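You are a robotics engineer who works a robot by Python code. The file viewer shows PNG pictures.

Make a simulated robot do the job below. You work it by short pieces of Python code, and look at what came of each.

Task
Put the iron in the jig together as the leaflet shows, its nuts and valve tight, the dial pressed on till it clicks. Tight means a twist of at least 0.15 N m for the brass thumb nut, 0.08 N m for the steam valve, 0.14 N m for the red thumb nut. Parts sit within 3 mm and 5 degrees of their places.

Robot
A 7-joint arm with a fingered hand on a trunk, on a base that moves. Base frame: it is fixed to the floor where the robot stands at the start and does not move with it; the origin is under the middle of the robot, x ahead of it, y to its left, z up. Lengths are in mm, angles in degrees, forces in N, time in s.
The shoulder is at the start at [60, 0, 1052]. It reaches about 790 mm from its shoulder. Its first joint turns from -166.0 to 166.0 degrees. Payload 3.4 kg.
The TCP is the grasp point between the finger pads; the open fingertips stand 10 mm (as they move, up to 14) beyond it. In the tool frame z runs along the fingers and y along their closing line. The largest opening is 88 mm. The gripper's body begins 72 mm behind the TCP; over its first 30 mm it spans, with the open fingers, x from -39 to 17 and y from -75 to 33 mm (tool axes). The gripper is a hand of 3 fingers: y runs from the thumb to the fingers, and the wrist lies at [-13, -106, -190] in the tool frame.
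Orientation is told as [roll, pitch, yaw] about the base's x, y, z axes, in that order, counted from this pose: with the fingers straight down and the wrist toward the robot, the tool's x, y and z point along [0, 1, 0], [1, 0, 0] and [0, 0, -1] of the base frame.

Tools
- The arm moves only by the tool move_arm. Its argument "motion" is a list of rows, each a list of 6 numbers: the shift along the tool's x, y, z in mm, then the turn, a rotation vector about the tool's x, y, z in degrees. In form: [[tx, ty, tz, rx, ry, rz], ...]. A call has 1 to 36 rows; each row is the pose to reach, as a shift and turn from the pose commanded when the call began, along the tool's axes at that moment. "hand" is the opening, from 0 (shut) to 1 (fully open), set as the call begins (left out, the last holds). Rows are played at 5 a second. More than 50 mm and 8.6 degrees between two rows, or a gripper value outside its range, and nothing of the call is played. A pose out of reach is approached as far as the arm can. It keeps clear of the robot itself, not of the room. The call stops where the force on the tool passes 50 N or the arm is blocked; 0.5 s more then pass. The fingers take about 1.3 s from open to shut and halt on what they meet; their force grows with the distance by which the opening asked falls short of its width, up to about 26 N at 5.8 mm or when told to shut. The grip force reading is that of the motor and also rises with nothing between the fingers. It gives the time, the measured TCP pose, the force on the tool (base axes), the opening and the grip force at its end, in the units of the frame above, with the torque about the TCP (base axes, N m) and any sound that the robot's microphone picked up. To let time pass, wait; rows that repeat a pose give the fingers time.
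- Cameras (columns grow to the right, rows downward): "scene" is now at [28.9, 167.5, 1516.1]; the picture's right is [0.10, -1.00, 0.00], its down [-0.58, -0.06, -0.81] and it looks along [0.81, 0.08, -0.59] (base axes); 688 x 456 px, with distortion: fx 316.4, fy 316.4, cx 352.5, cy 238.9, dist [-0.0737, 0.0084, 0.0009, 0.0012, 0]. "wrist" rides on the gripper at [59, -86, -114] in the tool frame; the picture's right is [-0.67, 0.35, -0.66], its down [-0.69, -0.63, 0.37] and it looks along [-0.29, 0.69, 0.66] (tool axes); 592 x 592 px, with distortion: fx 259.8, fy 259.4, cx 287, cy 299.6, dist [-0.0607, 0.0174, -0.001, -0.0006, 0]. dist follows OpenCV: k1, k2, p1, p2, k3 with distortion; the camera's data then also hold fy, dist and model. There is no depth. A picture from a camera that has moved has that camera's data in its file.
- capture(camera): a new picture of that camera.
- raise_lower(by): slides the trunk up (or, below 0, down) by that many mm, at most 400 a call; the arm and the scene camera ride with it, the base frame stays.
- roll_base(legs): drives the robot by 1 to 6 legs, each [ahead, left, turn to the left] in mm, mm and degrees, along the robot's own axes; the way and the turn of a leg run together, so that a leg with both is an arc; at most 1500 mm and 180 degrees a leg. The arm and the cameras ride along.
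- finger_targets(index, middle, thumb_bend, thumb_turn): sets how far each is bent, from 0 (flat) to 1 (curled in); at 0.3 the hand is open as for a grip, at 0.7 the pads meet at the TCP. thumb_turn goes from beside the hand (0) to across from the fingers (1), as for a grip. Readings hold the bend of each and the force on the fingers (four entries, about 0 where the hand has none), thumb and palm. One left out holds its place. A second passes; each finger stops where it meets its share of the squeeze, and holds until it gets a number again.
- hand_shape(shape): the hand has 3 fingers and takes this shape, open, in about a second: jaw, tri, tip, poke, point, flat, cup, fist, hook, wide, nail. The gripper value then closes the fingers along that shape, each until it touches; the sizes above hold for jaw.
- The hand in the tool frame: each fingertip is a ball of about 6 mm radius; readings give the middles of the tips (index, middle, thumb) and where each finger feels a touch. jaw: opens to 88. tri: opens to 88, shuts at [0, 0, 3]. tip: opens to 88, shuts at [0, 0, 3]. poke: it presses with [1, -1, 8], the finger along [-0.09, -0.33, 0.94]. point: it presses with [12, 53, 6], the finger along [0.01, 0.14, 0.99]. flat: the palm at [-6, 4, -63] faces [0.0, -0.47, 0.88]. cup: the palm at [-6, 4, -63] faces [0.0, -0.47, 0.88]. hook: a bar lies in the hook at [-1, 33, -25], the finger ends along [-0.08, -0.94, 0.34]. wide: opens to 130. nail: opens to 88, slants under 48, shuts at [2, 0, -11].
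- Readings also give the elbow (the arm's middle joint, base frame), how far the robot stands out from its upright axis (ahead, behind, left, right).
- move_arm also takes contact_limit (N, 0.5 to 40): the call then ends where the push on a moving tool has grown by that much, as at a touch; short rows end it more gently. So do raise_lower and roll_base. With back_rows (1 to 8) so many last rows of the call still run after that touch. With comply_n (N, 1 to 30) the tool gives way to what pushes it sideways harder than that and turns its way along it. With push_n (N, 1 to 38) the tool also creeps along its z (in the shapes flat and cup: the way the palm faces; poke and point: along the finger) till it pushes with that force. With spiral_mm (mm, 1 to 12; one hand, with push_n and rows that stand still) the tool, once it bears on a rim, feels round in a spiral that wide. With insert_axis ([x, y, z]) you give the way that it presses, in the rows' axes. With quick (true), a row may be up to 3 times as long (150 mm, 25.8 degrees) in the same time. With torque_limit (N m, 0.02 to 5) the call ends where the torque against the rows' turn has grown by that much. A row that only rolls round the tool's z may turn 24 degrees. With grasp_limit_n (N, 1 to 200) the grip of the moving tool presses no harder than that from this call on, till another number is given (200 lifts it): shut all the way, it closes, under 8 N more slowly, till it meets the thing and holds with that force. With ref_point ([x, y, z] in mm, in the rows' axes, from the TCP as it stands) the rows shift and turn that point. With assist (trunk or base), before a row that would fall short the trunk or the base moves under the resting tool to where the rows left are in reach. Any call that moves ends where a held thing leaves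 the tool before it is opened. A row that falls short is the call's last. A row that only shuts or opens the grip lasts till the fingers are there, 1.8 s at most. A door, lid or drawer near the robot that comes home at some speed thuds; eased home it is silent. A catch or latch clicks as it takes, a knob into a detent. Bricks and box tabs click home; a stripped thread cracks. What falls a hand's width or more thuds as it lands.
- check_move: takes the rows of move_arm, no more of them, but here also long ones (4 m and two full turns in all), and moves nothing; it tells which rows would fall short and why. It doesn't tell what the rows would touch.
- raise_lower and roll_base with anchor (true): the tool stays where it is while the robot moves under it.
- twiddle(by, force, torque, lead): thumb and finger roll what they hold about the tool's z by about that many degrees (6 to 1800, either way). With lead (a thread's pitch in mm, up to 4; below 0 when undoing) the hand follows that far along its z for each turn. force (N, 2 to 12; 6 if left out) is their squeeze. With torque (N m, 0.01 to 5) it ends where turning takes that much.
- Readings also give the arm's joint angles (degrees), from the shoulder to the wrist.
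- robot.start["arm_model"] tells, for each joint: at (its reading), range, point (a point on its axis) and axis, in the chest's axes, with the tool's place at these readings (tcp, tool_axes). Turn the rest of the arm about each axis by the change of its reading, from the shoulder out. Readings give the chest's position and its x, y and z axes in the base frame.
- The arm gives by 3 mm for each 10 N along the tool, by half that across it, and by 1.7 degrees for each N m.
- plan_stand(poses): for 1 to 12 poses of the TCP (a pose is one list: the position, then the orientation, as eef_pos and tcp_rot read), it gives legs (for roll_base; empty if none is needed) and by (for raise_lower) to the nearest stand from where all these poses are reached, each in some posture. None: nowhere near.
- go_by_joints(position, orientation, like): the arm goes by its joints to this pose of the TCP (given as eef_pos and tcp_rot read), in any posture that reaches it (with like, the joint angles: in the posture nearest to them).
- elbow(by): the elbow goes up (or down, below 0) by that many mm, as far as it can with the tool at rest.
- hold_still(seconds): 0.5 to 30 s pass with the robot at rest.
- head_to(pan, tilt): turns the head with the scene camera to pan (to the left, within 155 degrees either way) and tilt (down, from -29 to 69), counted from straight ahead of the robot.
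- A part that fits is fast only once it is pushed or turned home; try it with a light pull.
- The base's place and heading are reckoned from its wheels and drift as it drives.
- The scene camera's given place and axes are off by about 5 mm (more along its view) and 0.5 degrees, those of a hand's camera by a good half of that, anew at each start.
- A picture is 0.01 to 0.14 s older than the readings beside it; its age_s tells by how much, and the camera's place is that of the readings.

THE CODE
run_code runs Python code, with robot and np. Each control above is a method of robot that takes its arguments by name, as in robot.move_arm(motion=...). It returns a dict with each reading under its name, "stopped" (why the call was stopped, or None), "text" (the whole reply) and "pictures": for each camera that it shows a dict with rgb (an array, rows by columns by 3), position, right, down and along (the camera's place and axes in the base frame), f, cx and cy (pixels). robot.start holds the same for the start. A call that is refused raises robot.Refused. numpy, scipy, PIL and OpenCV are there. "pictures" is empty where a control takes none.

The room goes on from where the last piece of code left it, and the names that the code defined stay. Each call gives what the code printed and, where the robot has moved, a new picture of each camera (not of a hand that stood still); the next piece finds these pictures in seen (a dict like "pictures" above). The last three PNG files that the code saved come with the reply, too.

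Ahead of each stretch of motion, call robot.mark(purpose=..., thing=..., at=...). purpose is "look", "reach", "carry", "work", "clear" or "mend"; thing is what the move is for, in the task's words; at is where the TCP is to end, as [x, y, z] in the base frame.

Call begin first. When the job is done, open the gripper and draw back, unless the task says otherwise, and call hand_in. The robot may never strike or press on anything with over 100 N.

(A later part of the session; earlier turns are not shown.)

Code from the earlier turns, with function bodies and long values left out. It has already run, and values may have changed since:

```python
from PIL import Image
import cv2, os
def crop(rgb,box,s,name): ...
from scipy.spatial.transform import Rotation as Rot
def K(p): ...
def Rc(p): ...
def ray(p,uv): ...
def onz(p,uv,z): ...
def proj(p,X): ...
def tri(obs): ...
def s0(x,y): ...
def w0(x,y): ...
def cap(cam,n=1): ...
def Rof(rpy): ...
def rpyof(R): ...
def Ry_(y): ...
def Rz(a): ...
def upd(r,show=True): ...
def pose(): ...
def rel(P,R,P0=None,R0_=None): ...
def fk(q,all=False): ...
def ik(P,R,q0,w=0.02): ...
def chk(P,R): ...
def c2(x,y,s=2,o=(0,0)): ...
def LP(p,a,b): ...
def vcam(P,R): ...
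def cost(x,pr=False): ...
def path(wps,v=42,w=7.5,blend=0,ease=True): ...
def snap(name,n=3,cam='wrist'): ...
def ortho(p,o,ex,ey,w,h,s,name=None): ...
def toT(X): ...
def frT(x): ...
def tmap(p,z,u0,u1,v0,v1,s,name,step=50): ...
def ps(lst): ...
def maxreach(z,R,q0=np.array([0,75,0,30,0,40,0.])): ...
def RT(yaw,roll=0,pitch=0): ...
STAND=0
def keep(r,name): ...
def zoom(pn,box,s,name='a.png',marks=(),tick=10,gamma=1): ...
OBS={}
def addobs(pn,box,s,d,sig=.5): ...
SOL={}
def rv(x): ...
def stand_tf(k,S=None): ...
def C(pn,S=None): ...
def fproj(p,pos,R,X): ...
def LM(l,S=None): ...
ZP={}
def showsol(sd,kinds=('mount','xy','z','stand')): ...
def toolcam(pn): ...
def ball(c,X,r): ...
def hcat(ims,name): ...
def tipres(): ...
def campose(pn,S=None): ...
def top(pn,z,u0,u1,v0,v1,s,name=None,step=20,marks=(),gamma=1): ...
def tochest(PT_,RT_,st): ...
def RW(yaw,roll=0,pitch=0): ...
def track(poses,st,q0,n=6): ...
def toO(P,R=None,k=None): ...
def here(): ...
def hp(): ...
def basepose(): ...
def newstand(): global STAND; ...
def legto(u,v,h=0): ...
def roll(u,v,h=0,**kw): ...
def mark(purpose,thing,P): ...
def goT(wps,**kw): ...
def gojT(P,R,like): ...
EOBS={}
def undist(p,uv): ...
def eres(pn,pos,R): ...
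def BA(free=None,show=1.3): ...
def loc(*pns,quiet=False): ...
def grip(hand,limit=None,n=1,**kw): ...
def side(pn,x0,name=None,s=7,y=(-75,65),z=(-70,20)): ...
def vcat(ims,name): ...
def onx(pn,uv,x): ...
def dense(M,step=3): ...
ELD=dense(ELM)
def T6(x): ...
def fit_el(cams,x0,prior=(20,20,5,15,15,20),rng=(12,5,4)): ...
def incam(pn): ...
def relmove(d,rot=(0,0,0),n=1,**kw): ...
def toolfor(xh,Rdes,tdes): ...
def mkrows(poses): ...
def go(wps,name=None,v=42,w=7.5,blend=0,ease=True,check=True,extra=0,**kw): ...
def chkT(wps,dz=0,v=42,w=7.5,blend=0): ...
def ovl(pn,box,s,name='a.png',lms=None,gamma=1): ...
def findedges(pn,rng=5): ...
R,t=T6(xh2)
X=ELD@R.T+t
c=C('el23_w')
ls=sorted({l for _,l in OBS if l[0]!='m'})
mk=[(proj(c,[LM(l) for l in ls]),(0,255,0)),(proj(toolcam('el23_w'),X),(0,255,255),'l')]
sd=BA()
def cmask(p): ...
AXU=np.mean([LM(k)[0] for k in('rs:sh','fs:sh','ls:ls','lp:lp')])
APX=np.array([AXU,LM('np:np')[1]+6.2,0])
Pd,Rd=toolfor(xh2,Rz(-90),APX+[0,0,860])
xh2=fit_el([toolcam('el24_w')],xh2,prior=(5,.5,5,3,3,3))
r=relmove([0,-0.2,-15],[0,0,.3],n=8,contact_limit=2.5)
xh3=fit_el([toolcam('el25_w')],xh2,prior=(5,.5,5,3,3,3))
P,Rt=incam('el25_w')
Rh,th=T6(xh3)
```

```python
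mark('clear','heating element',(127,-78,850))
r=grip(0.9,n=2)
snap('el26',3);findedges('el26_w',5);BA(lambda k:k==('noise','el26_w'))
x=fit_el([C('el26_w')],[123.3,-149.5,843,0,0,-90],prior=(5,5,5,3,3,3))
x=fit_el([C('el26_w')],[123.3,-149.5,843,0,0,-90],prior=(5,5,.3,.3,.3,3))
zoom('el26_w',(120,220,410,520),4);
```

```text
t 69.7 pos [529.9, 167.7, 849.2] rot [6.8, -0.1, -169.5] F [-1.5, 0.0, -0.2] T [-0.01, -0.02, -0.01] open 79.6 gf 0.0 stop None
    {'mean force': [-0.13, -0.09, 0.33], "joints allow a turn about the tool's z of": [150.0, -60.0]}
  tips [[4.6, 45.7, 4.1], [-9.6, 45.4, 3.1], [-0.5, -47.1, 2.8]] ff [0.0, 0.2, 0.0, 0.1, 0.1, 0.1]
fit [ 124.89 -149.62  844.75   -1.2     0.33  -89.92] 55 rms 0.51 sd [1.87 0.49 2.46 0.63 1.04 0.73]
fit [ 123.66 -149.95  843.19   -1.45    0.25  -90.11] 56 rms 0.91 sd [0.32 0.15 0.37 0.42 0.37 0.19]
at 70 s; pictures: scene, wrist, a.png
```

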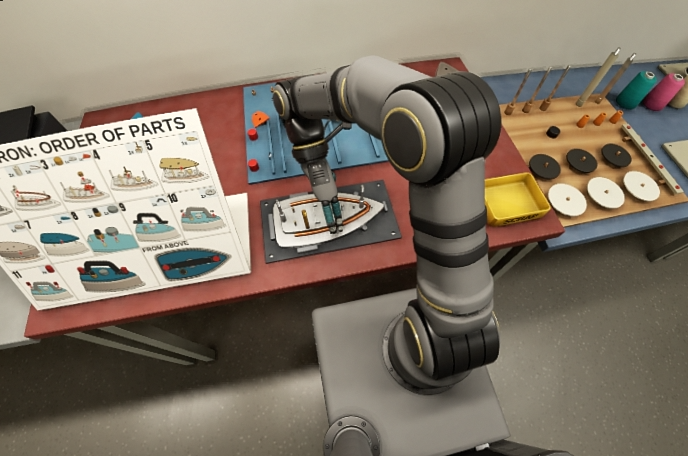

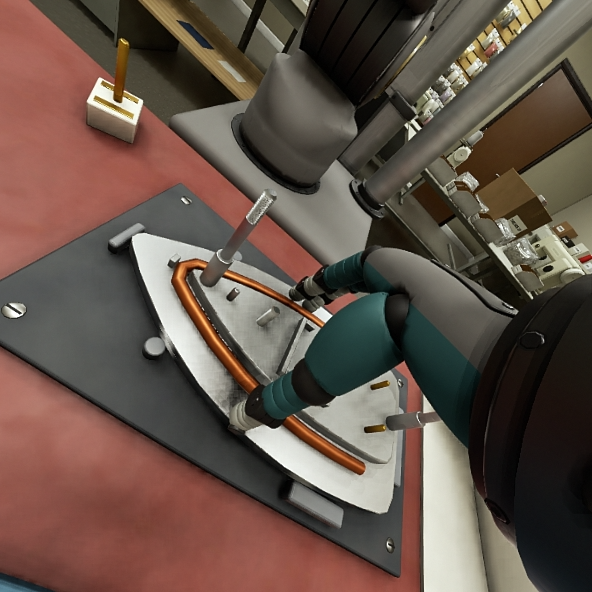

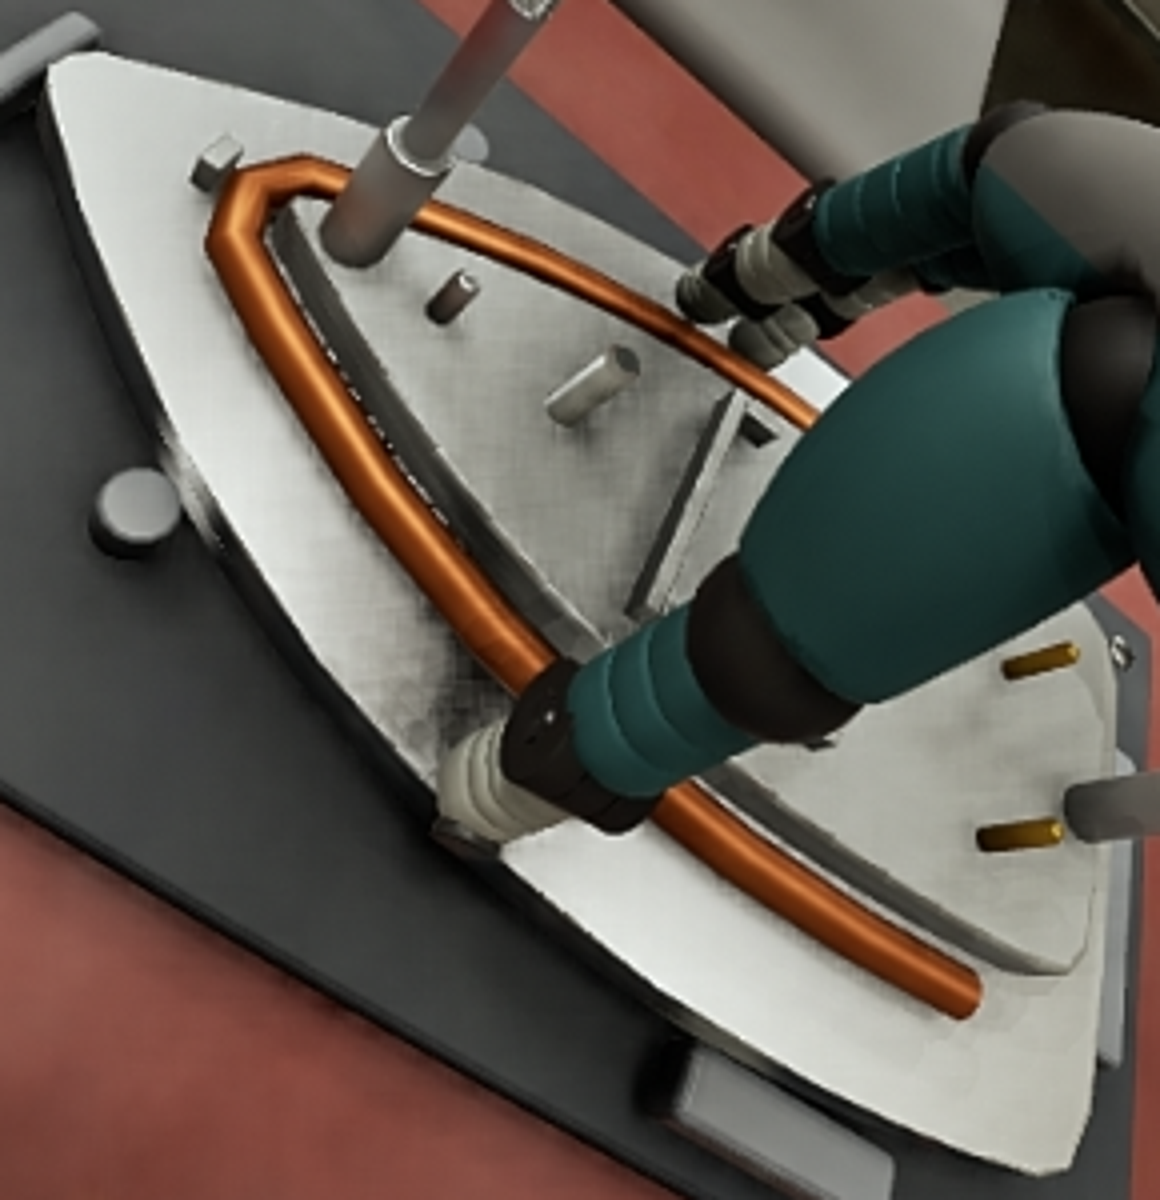

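```python
vcat([hcat([zoom('el22_w',(105,490,165,545),8,None),zoom('el22_w',(282,508,382,592),8,None)],'a.png'),hcat([zoom('el1_w',(275,455,325,500),8,None),zoom('el12_w',(300,200,370,280),6,None),zoom('st_w',(215,135,275,220),6,None)],'a.png')],'a.png');
```

```text
at 70 s; pictures: a.png
```

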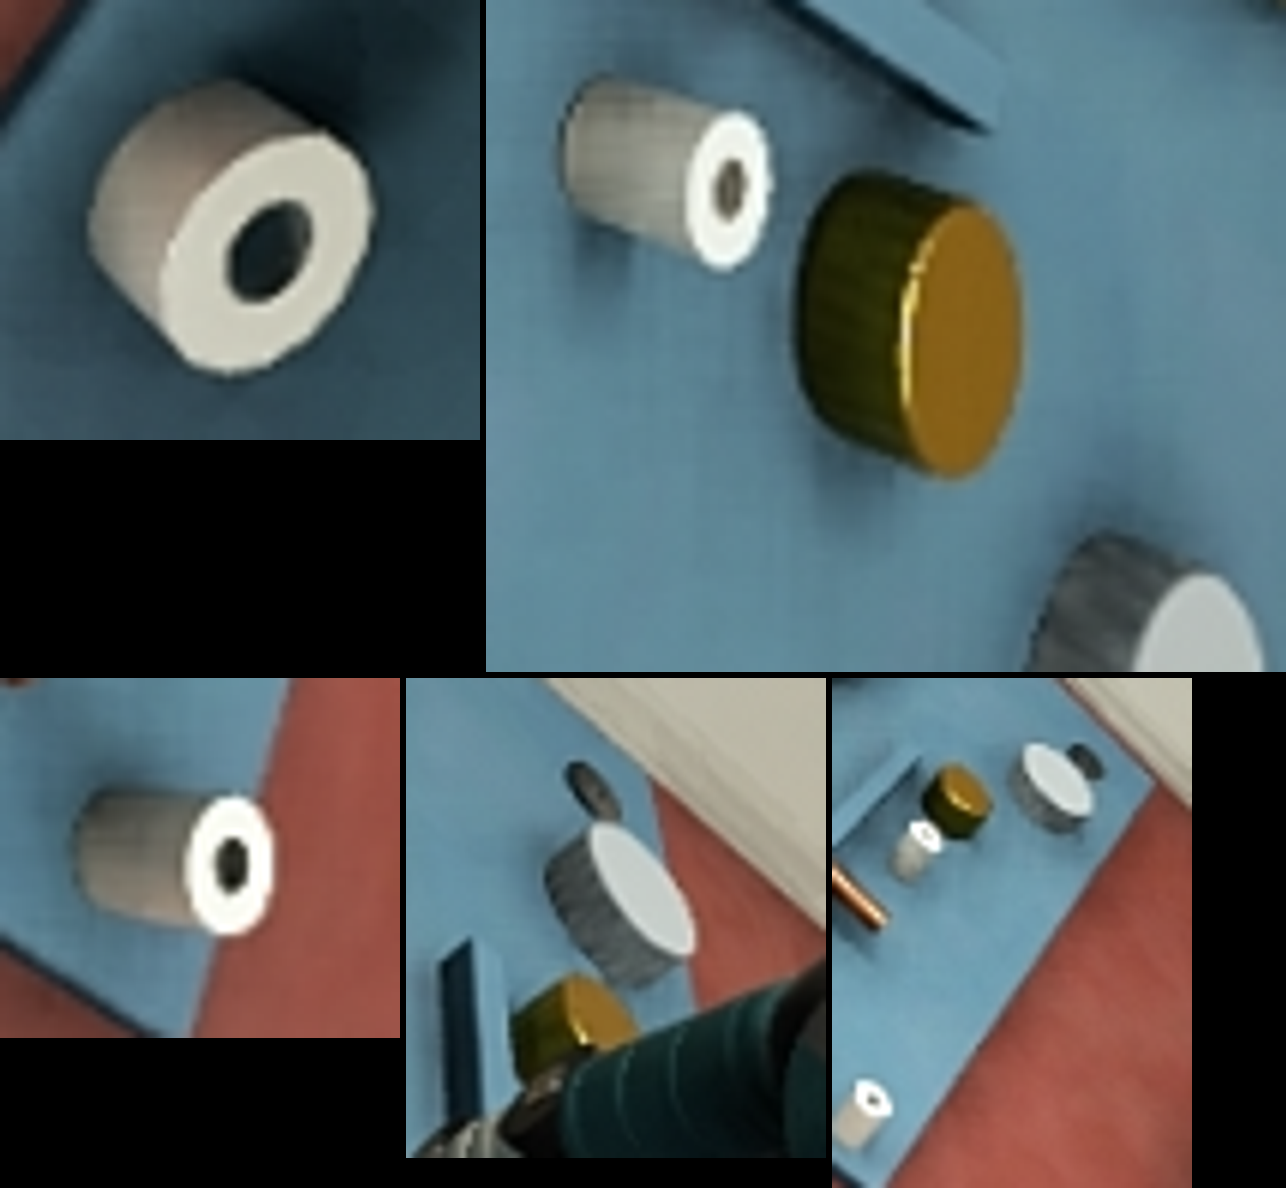

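```python
addobs('el22_w',(105,490),8,{'sl1:sl':(268,251)})
addobs('el22_w',(282,508),8,{'sl2:sl':(730-486,189),'bn:bn':(963-486,338)})
addobs('el1_w',(275,455),8,{'sl1:sl':(231,865-678)})
addobs('el12_w',(300,200),6,{'dial:dial':(643-406,889-678),'w2:w2':(593-406,792-678)})
addobs('st_w',(215,135),6,{'sl1:sl':(873-832,1099-678),'sl2:sl':(926-832,836-678),'bn:bn':(963-832,788-678),'dial:dial':(1058-832,781-678),'w2:w2':(1085-832,762-678)})
findedges('el12_w',4);ZP['w2']=(830.2,1.)
sd=BA()
for l in ('sl1:sl','sl2:sl','bn:bn','dial:dial','w2:w2','mA:mat'): print(l,LM(l),sd[('xy',l.split(':')[0])],sd[('z',l.split(':')[1])])
def circ(c,r,R=np.eye(3),n=33):
    t=np.linspace(0,2*np.pi,n);return np.array(c,float)+r*(np.cos(t)[:,None]*R[:,0]+np.sin(t)[:,None]*R[:,1])
def cyl(cam,top_,r,h,R=np.eye(3),col=(0,255,0)):
    return [(proj(cam,circ(top_,r,R)),col,'l'),(proj(cam,circ(np.array(top_)-h*R[:,2],r,R)),col,'l')]
c=C('el22_w');zm=LM('mA:mat')[2]
mk=cyl(c,LM('sl1:sl'),6,LM('sl1:sl')[2]-zm)+cyl(c,LM('sl2:sl'),6,LM('sl2:sl')[2]-zm)+cyl(c,LM('bn:bn'),11,LM('bn:bn')[2]-zm)+cyl(c,LM('dial:dial'),17,LM('dial:dial')[2]-zm)+cyl(c,LM('sl1:sl'),2.25,0)
hcat([zoom('el22_w',(105,490,165,545),8,None,mk),zoom('el22_w',(282,508,382,592),8,None,mk)],'a.png');
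```

```text
st_w [('pD:plate', [0.4, 1.3]), ('mD:mat', [0.6, 1.4])]
sl1:sl [ 261.72 -265.84  846.59] [0.77 0.67] [0.9]
sl2:sl [ 393.27 -228.33  846.59] [1.32 0.84] [0.9]
bn:bn [ 453.15 -226.52  834.62] [12.18  1.5 ] [8.14]
dial:dial [ 499.77 -250.72  840.96] [2.38 1.44] [1.23]
w2:w2 [ 549.25 -254.28  830.13] [2.4 1.4] [0.82]
mA:mat [248.32  94.55 828.18] [0.69 0.77] [0.69]
at 70 s; pictures: a.png
```

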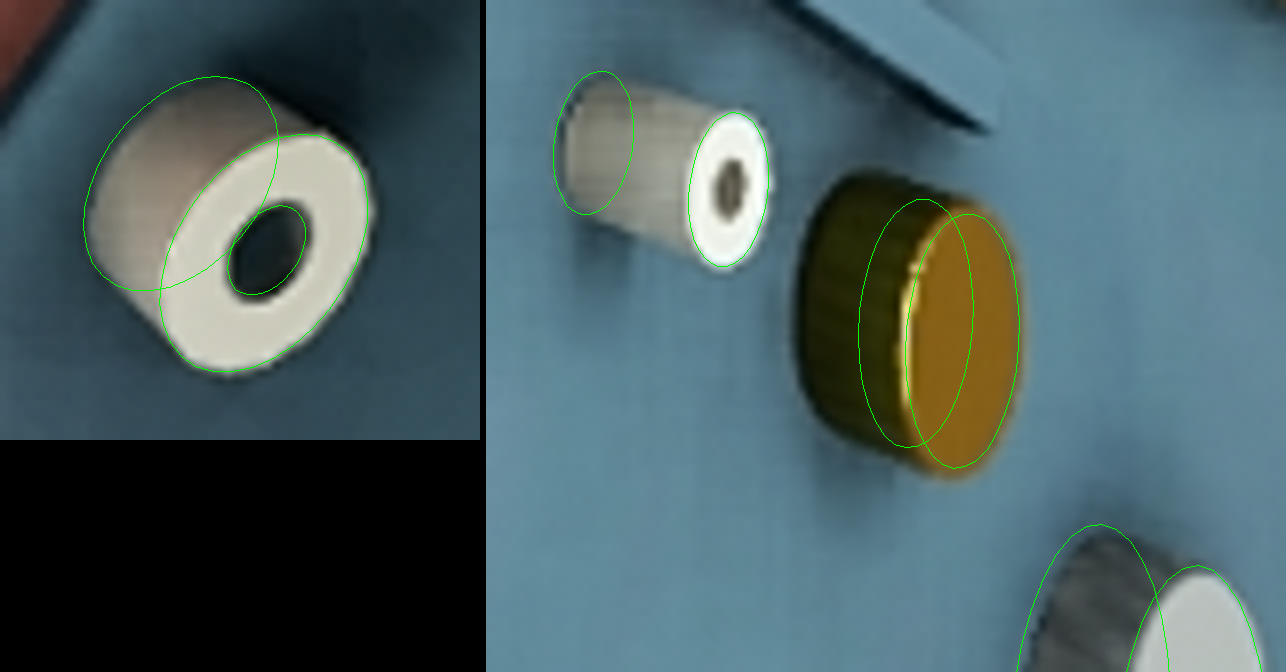

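```python
def handpts(op):
    g=op/2+6;out=[]
    def seg(a,b,ra,rb,n=5):
        for t in np.linspace(0,1,n): out.append([*(np.array(a,float)*(1-t)+np.array(b,float)*t),ra*(1-t)+rb*t])
    sg=np.radians(np.interp(g,[6,28.7,38,48.7,74],[-49,-13,5,23,40]));tz=np.interp(g,[6,50,74],[3,2.5,-11]);dip=(g-15*np.sin(sg),tz-15*np.cos(sg))
    pip=(np.interp(g,[6,28.7,48.7,74],[31,41,40,52]),np.interp(g,[6,28.7,48.7,74],[-24.5,-28,-29.5,-37]))
    for x in (5,-9):
        seg((x,g,tz),(x,*dip),6,7);seg((x,*dip),(x,*pip),7,7.5);seg((x,*pip),(x,28,-64),8,9,8)
    ip=(np.interp(g,[7,28,50,74],[-20,-34,-43,-58]),np.interp(g,[7,28,50,74],[-10,-16,-15,-24]))
    seg((0,-g,tz),(0,*ip),6,7.5);seg((0,*ip),(0,-32,-42),8,11,7);seg((0,-32,-42),(-2,-15,-66),12,18)
    for x in(-29,-11,7):
        for y in np.linspace(-65,23,7): out.append([x,y,-82,10])
    out.append([59,-86,-118,26]);seg((-13,-60,-130),(-13,-106,-190),40,48)
    return np.array(out)
def vcyl(p,r,zt): return ('c',np.array(p[:2],float),r,zt)
def caps(a,b,r): return ('s',np.array(a,float),np.array(b,float),r)
OB={'rs':vcyl(LM('rs:stud'),3,915.8),'rs2':vcyl(LM('rs:stud'),5,872.5),'fs':vcyl(LM('fs:stud'),3,915.8),'fs2':vcyl(LM('fs:stud'),5,872.5),'pipe':vcyl(LM('pipe:pipe'),4,907.6),'ls':vcyl(LM('ls:ls'),3,865.2),'lp':vcyl(LM('lp:lp'),2,857.2),
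    'bn':vcyl((440,-228),11,843),'dial':vcyl(LM('dial:dial'),16,841),'sl2':vcyl(LM('sl2:sl'),6,846.6),'valve':vcyl((480,-16),11,862),'red1':vcyl((290,80),10,852),'red2':vcyl((388,76),10,852),
    'handle':caps((335,-31,888),(415,-15,888),12),'h2':caps((315,-35,835),(335,-31,888),12),'h3':caps((430,-12,835),(415,-15,888),12),'therm':vcyl((40,-268),5,876)}
def clear(P,R,op,skip=()):
    H=handpts(op);X=np.array(P,float)+H[:,:3]@R.T;res={}
    for k,o in OB.items():
        if k in skip: continue
        if o[0]=='c':
            dr=np.linalg.norm(X[:,:2]-o[1],axis=1)-o[2];dz=X[:,2]-o[3];d=np.where(dz>0,np.hypot(np.maximum(dr,0),dz),dr)
        else:
            ab=o[2]-o[1];t=np.clip((X-o[1])@ab/(ab@ab),0,1);d=np.linalg.norm(X-o[1]-t[:,None]*ab,axis=1)-o[3]
        res[k]=(d-H[:,3]).min()
    return res
def minclear(poses,op,skip=(),n=3):
    out={}
    for P,R in poses:
        for k,d in clear(P,R,op,skip).items(): out[k]=min(out.get(k,1e9),d)
    return [(k,round(float(d),1)) for k,d in sorted(out.items(),key=lambda x:x[1])[:n]]
def pathT(wps,**kw):
    A,b=stand_tf(STAND);return [(A@P+b,A@R) for P,R in path([toO(P,R) for P,R in wps],**kw)]
for yaw in (135,150,165): print('pin1',yaw,minclear([((107.3,1.2,z),RW(yaw)) for z in (864,880,900,920)],24))
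for yaw in (20,36,45,55,65): print('pin2',yaw,minclear([((139.3,1.3,z),RW(yaw)) for z in (864,880,900,920)],24))
P,R=here();Rg=RW(100);G=LM('sl1:sl')+Rg@np.array([1.5,0,0])+[0,0,-2]
w=[(P+[0,0,42],R),((200,-125,900),RW(150)),(G+[-8,20,42],RW(106)),(G+[0,0,22],Rg)]
print(minclear(pathT(w,v=8,w=2,blend=4),70),minclear(pathT(w,v=8,w=2,blend=4),30),chkT(w+[(G,Rg),(G+[0,0,80],Rg),((107,1,930),RW(150)),((107,1,864),RW(150))]))
```

```text
pin1 135 [('rs2', 11.5), ('pipe', 11.5), ('rs', 13.5)]
pin1 150 [('rs', 10.7), ('pipe', 15.0), ('rs2', 16.5)]
pin1 165 [('rs', 7.4), ('pipe', 13.2), ('rs2', 15.7)]
pin2 20 [('pipe', 0.5), ('rs', 11.7), ('rs2', 17.1)]
pin2 36 [('pipe', 0.8), ('rs', 15.0), ('rs2', 17.7)]
pin2 45 [('pipe', 3.8), ('rs2', 14.9), ('rs', 16.7)]
pin2 55 [('pipe', 8.4), ('rs2', 11.7), ('rs', 13.7)]
pin2 65 [('rs2', 8.5), ('rs', 10.5), ('pipe', 13.7)]
[('pipe', 19.7), ('ls', 21.6), ('fs', 26.5)] [('ls', 11.8), ('pipe', 19.7), ('fs', 26.8)] every row is in reach
at 70 s; pictures: scene, wrist
```

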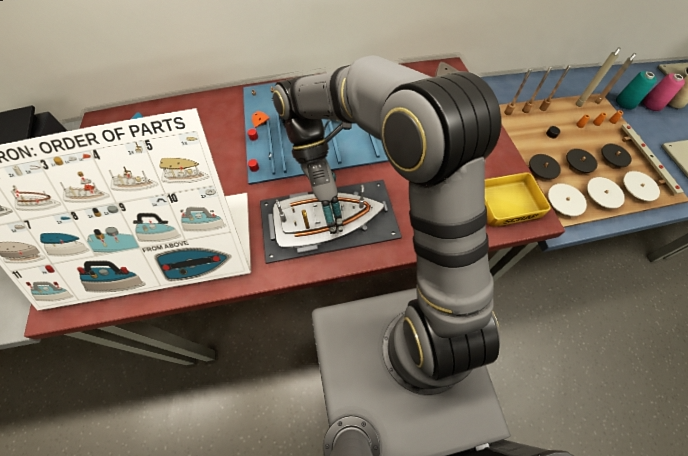

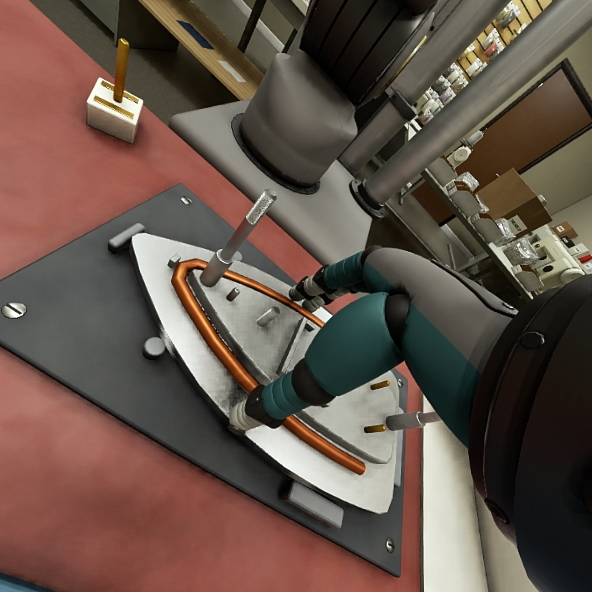

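```python
mark('clear','heating element',P+[0,0,28])
goT((P+[0,0,28],R))
mark('reach','ceramic sleeve',G)
goT([(P+[5,-2,45],R)]+w[1:],blend=1,hand=0.34,extra=1)
def look(name,n=3,rng=5):
    snap(name,n);pn=name+'_w';findedges(pn,rng)
    if EOBS[pn]: BA(lambda k:k==('noise',pn))
    P,R=incam(pn);print('  cam says',P.round(2),rpyof(R).round(2),[e[0][:2]+e[1][1] for e in EOBS[pn]]);return P,R
P,Rt=look('sl1')
c=C('sl1_w');mk=cyl(c,LM('sl1:sl'),6,17.5)+cyl(c,LM('sl1:sl'),2.3,0);u,v=proj(c,LM('sl1:sl'))[0]
zoom('sl1_w',(u-45,v-45,u+55,v+35),9,'a.png',mk);print(u,v)
```

```text
t 70.5 pos [530.8, 170.4, 877.4] rot [6.8, -0.1, -169.5] F [0.1, -1.3, 0.3] T [-0.01, 0.03, 0.0] open 79.5 gf 0.0 stop None
    {"joints allow a turn about the tool's z of": [160.0, -60.0]}
  T: [128.1 -77.2 877.4] yaw 179.4 roll 6.8 pitch -0.1 q [-2, 26, 21, 95, 1, 97, -152] chest z 961.5
t 73.7 pos [697.2, 9.1, 866.7] rot [0.0, 0.4, 110.9] F [-0.2, 0.4, 0.7] T [0.01, 0.03, -0.03] open 30.3 gf 0.0 stop None
    {"joints allow a turn about the tool's z of": [100.0, -70.0]}
  T: [ 260.3 -267.5  866.7] yaw 99.8 roll 0.0 pitch 0.4 q [25, 39, 4, 73, 28, 88, -126] chest z 961.5
  cam says [ 260.21 -266.04  867.22] [ 0.03  0.31 99.79] ['pAB', 'pBC', 'pCD', 'pDA', 'mAB', 'mCD', 'mDA']
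261.96595290252316 353.0374958471384
at 74 s; pictures: scene, wrist, a.png
```

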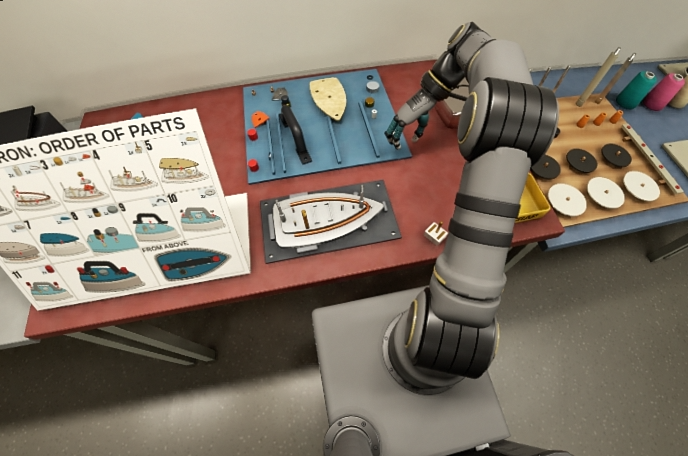

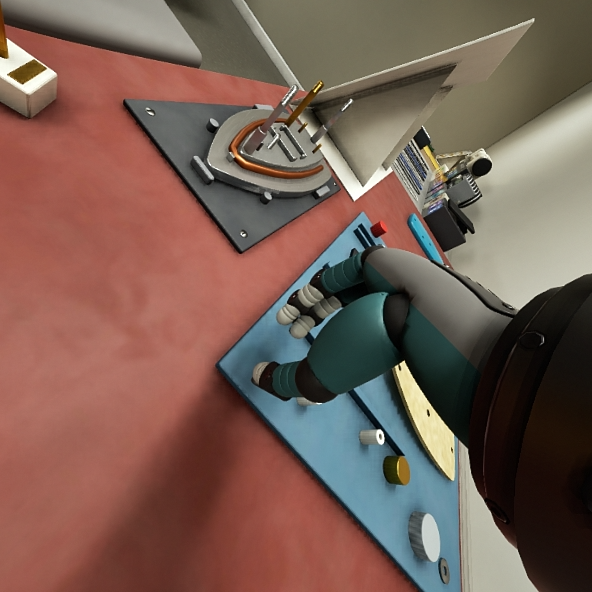

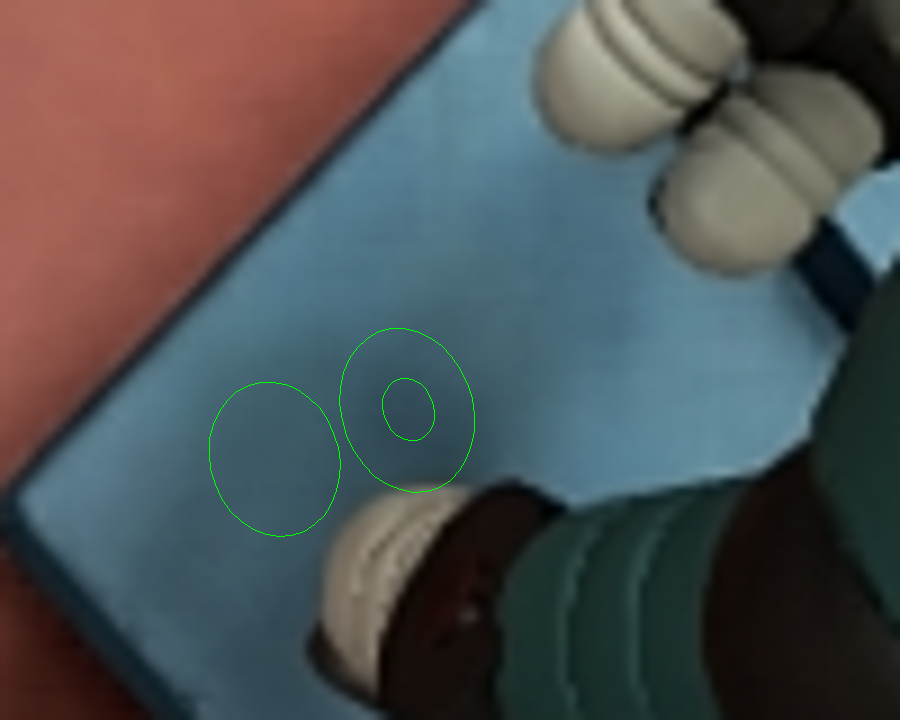

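```python
snap('sl1',3,'scene')
hcat([zoom('sl1_s',(350,70,450,170),7,None),zoom('sl1_w',(270,360,400,480),6,None,gamma=.7)],'a.png')
hcat([zoom(k,(350,70,450,170),5,None) for k in ('el1_s','el16_s')]+[zoom(seen['scene'],(350,70,450,170),5,None)],'b.png')
print(sorted(os.listdir('pics'))[-60:])
```

```text
['200_wrist.json', '200_wrist.png', '203_wrist.json', '203_wrist.png', '204_wrist.json', '204_wrist.png', '205_wrist.json', '205_wrist.png', '206_scene.json', '206_scene.png', '206_wrist.json', '206_wrist.png', '208_wrist.json', '208_wrist.png', '209_wrist.json', '209_wrist.png', '210_wrist.json', '210_wrist.png', '211_scene.json', '211_scene.png', '211_wrist.json', '211_wrist.png', '213_wrist.json', '213_wrist.png', '214_wrist.json', '214_wrist.png', '215_scene.json', '215_scene.png', '215_wrist.json', '215_wrist.png', '217_wrist.json', '217_wrist.png', '218_wrist.json', '218_wrist.png', '219_wrist.json', '219_wrist.png', '220_scene.json', '220_scene.png', '220_wrist.json', '220_wrist.png', '222_scene.json', '222_scene.png', '222_wrist.json', '222_wrist.png', '227_wrist.json', '227_wrist.png', '228_wrist.json', '228_wrist.png', '229_wrist.json', '229_wrist.png', '230_scene.json', '230_scene.png', '230_wrist.json', '230_wrist.png', '231_scene.json', '231_scene.png', '232_scene.json', '232_scene.png', '233_scene.json', '233_scene.png']
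at 74 s; pictures: a.png, b.png
```

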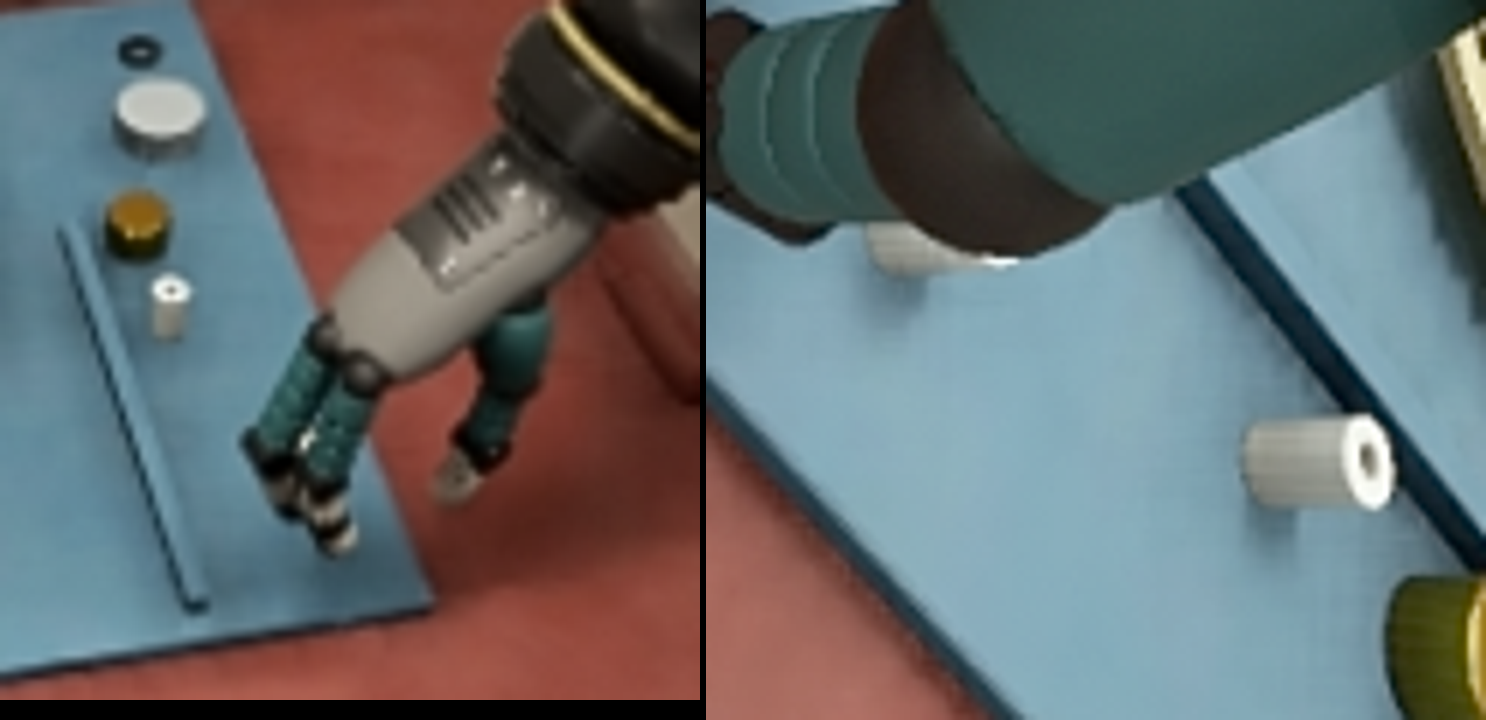

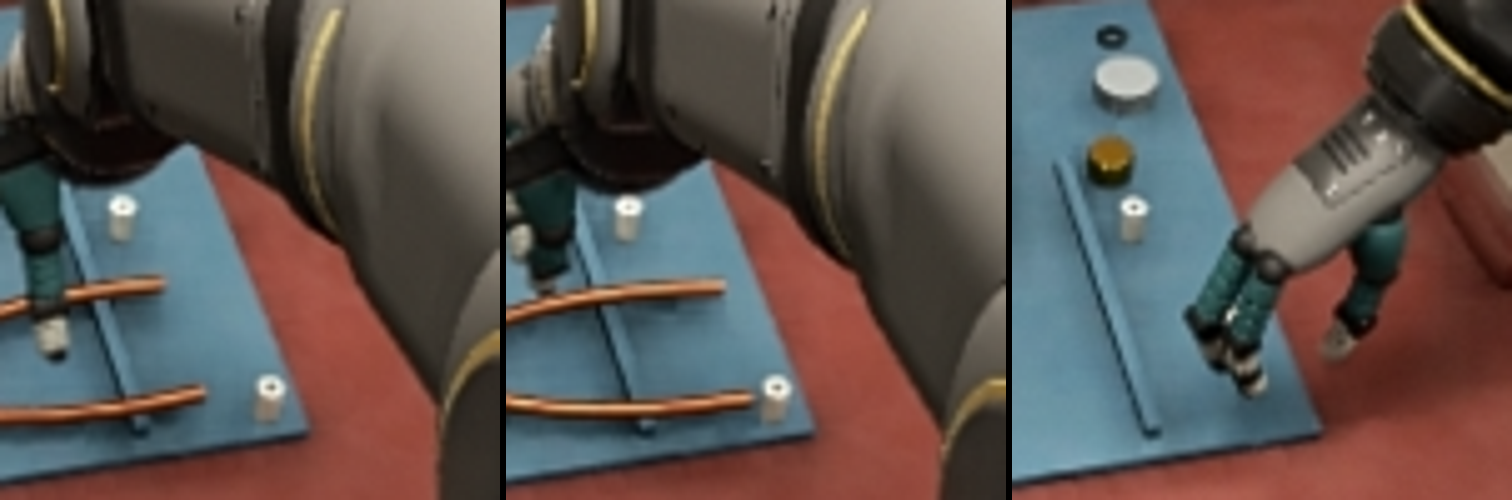

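```python
ims=[Image.open('pics/%s_scene.png'%k).convert('RGB').crop((350,100,450,170)).resize((400,280),Image.BICUBIC) for k in ('206','220','222')]
c=C('sl1_w');b=onz(c,(270+(872-706+.5)/6,360+245/6),828.7);print(b)
print(onz(C('sl1_s'),(350+305/7,70+440/7),846),onz(C('sl1_s'),(350+171/7,70+291/7),846.6))
d=b[:2]-c['position'][:2];d/=np.linalg.norm(d);S1p=np.r_[b[:2]+6*d,846.6];print(S1p)
mk=cyl(c,S1p,6,18)+cyl(c,LM('sl2:sl'),6,18)
vcat([hcat(ims,'a.png'),zoom('sl1_w',(280,380,400,460),8,None,mk,gamma=.7)],'a.png');
```

```text
[ 314.5  -255.96  828.7 ]
[ 311.13 -255.37  846.  ] [ 390.78 -228.37  846.6 ]
[ 318.56 -251.54  846.6 ]
at 74 s; pictures: a.png
```

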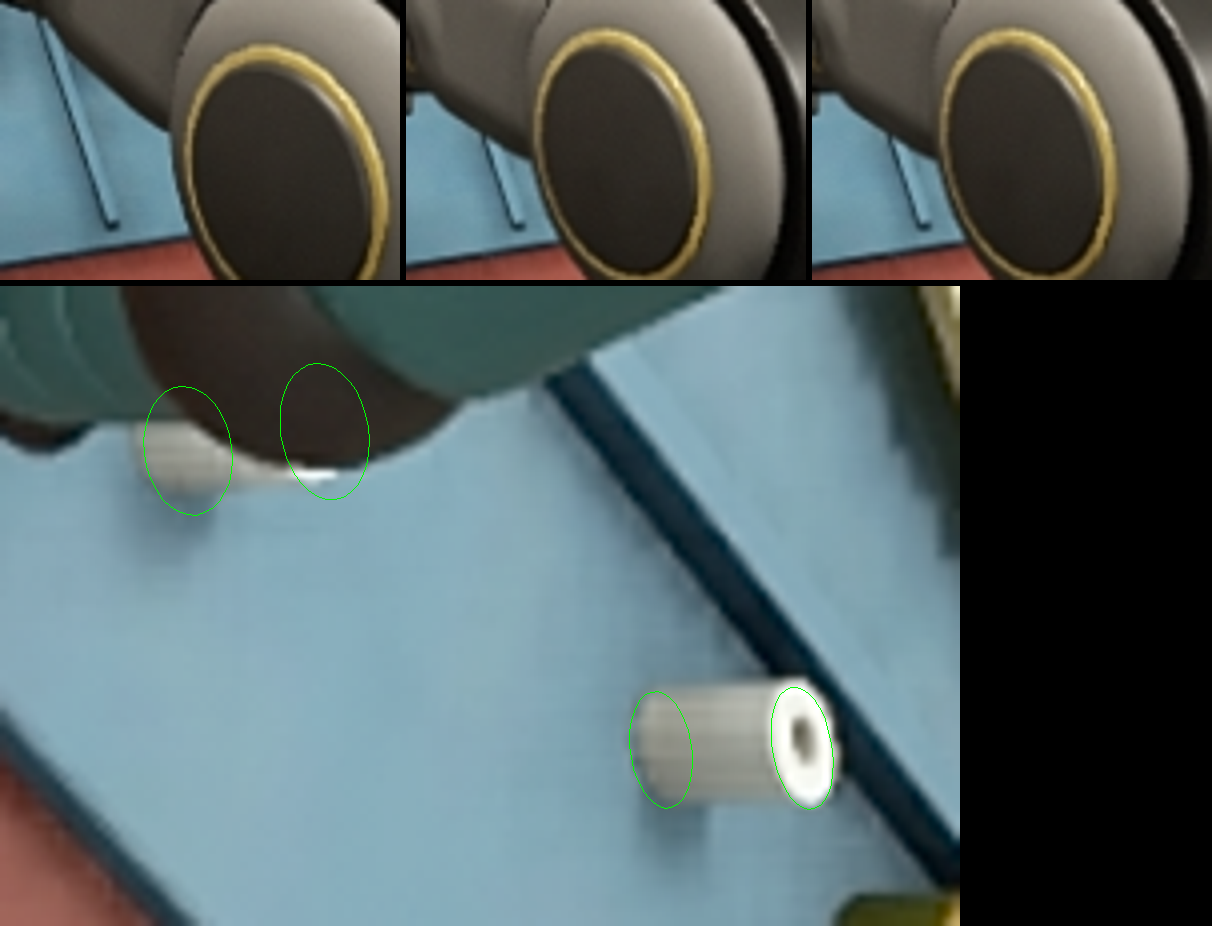

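```python
S1p=np.array([315,-250,846.6]);Rg=RW(95);G=S1p+Rg@np.array([1.5,0,0])+[0,0,-2]
mark('reach','ceramic sleeve',G)
goT((G+[0,0,19],Rg),extra=1,v=25)
P,Rt=look('sl2')
def whitetop(pn,guess,r=6,thr=225):
    c=C(pn);u,v=proj(c,guess)[0];a=c['rgb'].astype(float).min(2);yy,xx=np.mgrid[:592,:592]
    m=(a>thr)&(np.hypot(xx-u,yy-v)<22)
    from scipy.ndimage import label,binary_fill_holes
    l,n=label(m);k=np.argmax([(l==i+1).sum() for i in range(n)])+1;m=binary_fill_holes(l==k);return onz(c,(xx[m].mean(),yy[m].mean()),guess[2])
c=C('sl2_w');u,v=proj(c,S1p)[0]
zoom('sl2_w',(u-45,v-45,u+55,v+35),9,'a.png',cyl(c,S1p,6,17.5));print(np.round([u-45,v-45]))
```

```text
t 75.1 pos [743.5, 36.5, 865.8] rot [0.2, -0.1, 106.2] F [0.3, -0.3, -0.1] T [0.01, 0.03, -0.02] open 30.3 gf 0.0 stop None
    {"joints allow a turn about the tool's z of": [100.0, -20.0]}
  T: [ 311.  -249.5  865.8] yaw 95.1 roll 0.2 pitch -0.1 q [21, 49, 5, 57, 30, 90, -117] chest z 961.5
  cam says [ 311.56 -249.06  865.71] [ 0.14 -0.11 95.08] ['pAB', 'pBC', 'pCD', 'pDA', 'mAB', 'mCD', 'mDA']
[220. 311.]
at 75 s; pictures: scene, wrist, a.png
```

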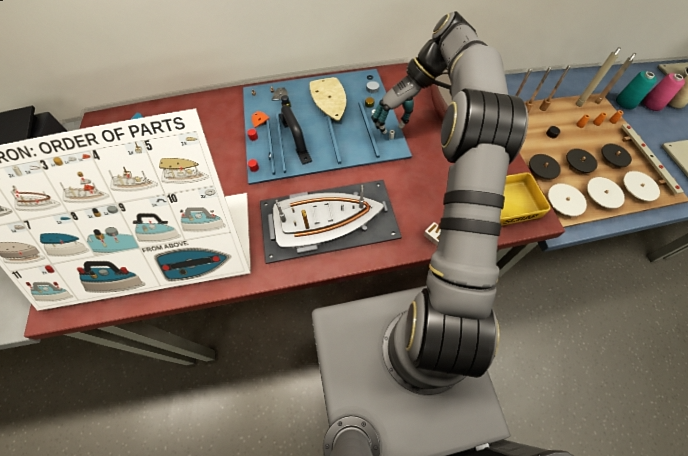

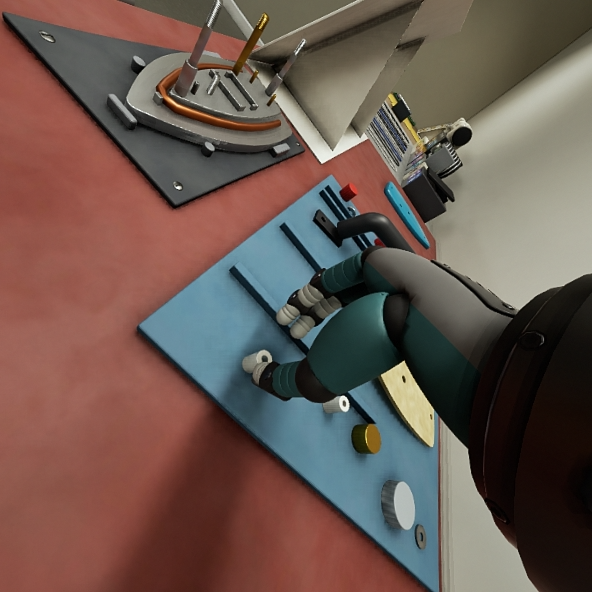

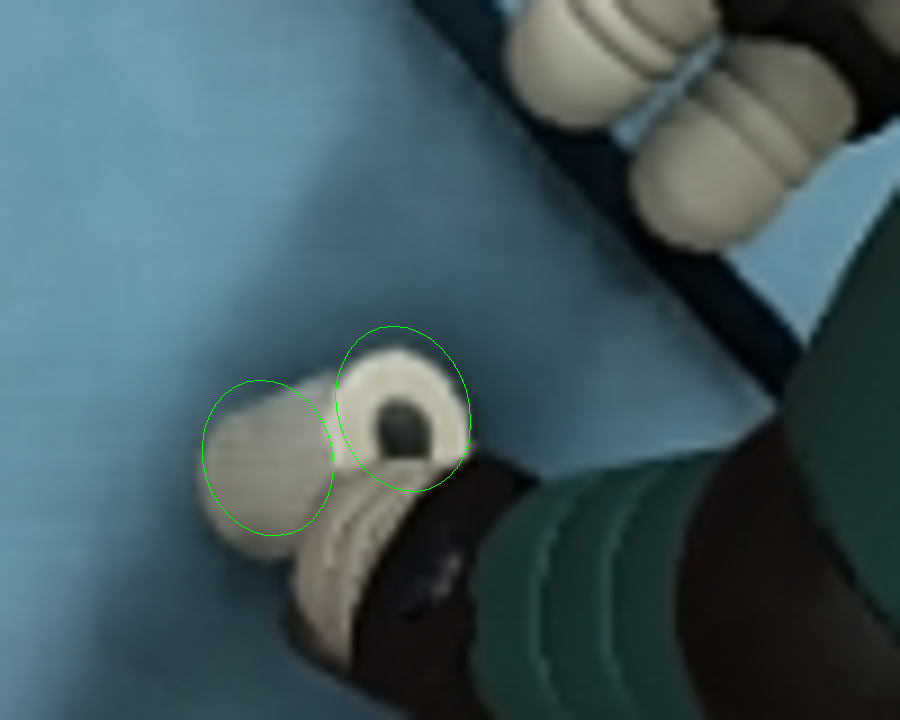

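```python
S1p=onz(C('sl2_w'),c2(402,431,9,(220,311)),846.6);G=S1p+Rt@np.array([1.5,0,0])+[0,0,-2];print(S1p,G-P)
relmove(G-P+[0,0,.5],n=3,extra=1)
P,Rt=look('sl3',1);print((S1p-P)@Rt)
```

```text
[ 315.8  -251.53  846.6 ] [  2.74  -2.6  -21.11]
t 76.1 pos [747.1, 33.4, 843.9] rot [0.1, -0.1, 106.2] F [0.5, -0.1, 0.9] T [0.01, -0.01, -0.01] open 30.3 gf 0.1 stop None
    {"joints allow a turn about the tool's z of": [240.0, -30.0]}
  T: [ 314.  -253.2  843.9] yaw 95.1 roll 0.1 pitch -0.1 q [22, 52, 5, 56, 30, 88, -118] chest z 961.5
  cam says [ 314.45 -252.59  844.76] [ 0.05 -0.14 95.02] ['pAB', 'pBC', 'pCD', 'pDA', 'mAB', 'mCD', 'mDA']
[-1.43  0.94 -1.84]
at 76 s; pictures: scene, wrist
```

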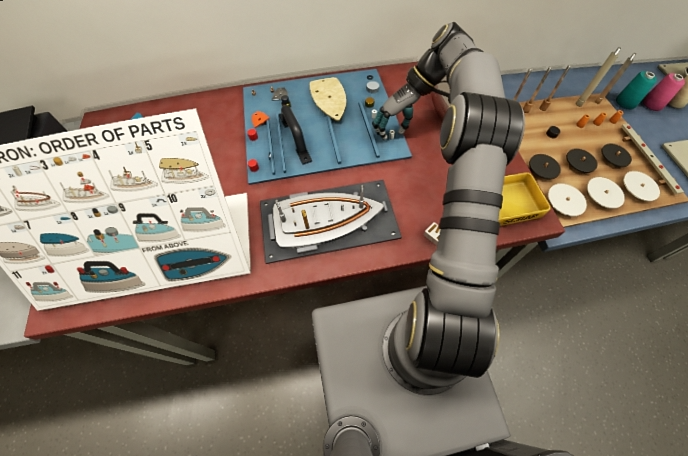

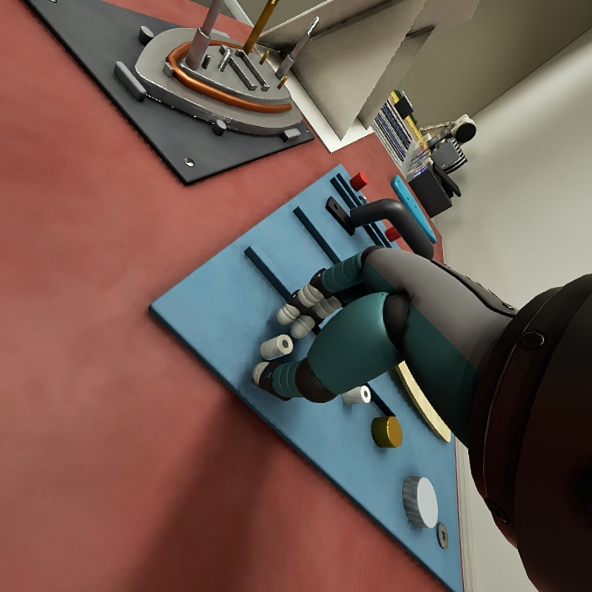

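```python
r=grip(0,5,n=3)
snap('sl4',3)
hcat([zoom(k,(245,300,325,390),8,None,cyl(toolcam(k),[-1.5,.9,-1.8],6,-17.5),gamma=.7) for k in ('sl3_w','sl4_w')],'a.png');
```

```text
t 78.1 pos [747.1, 33.4, 843.8] rot [0.1, -0.1, 106.2] F [-0.4, -0.4, 0.4] T [-0.02, 0.0, 0.01] open 2.9 gf 5.4 stop None
    {'mean force': [-0.1, 0.07, 0.09], 'touch': [[0.6, -0.6, 2.8], [-8.2, 3.4, 3.0], [-1.1, -6.4, 2.1]], "joints allow a turn about the tool's z of": [240.0, -30.0]}
  tips [[4.5, 2.1, 3.2], [-9.2, 7.3, 3.7], [0.9, -9.6, 2.4]] ff [1.5, 3.5, 0.0, 0.0, 3.7, 0.0]
at 78 s; pictures: scene, wrist, a.png
```

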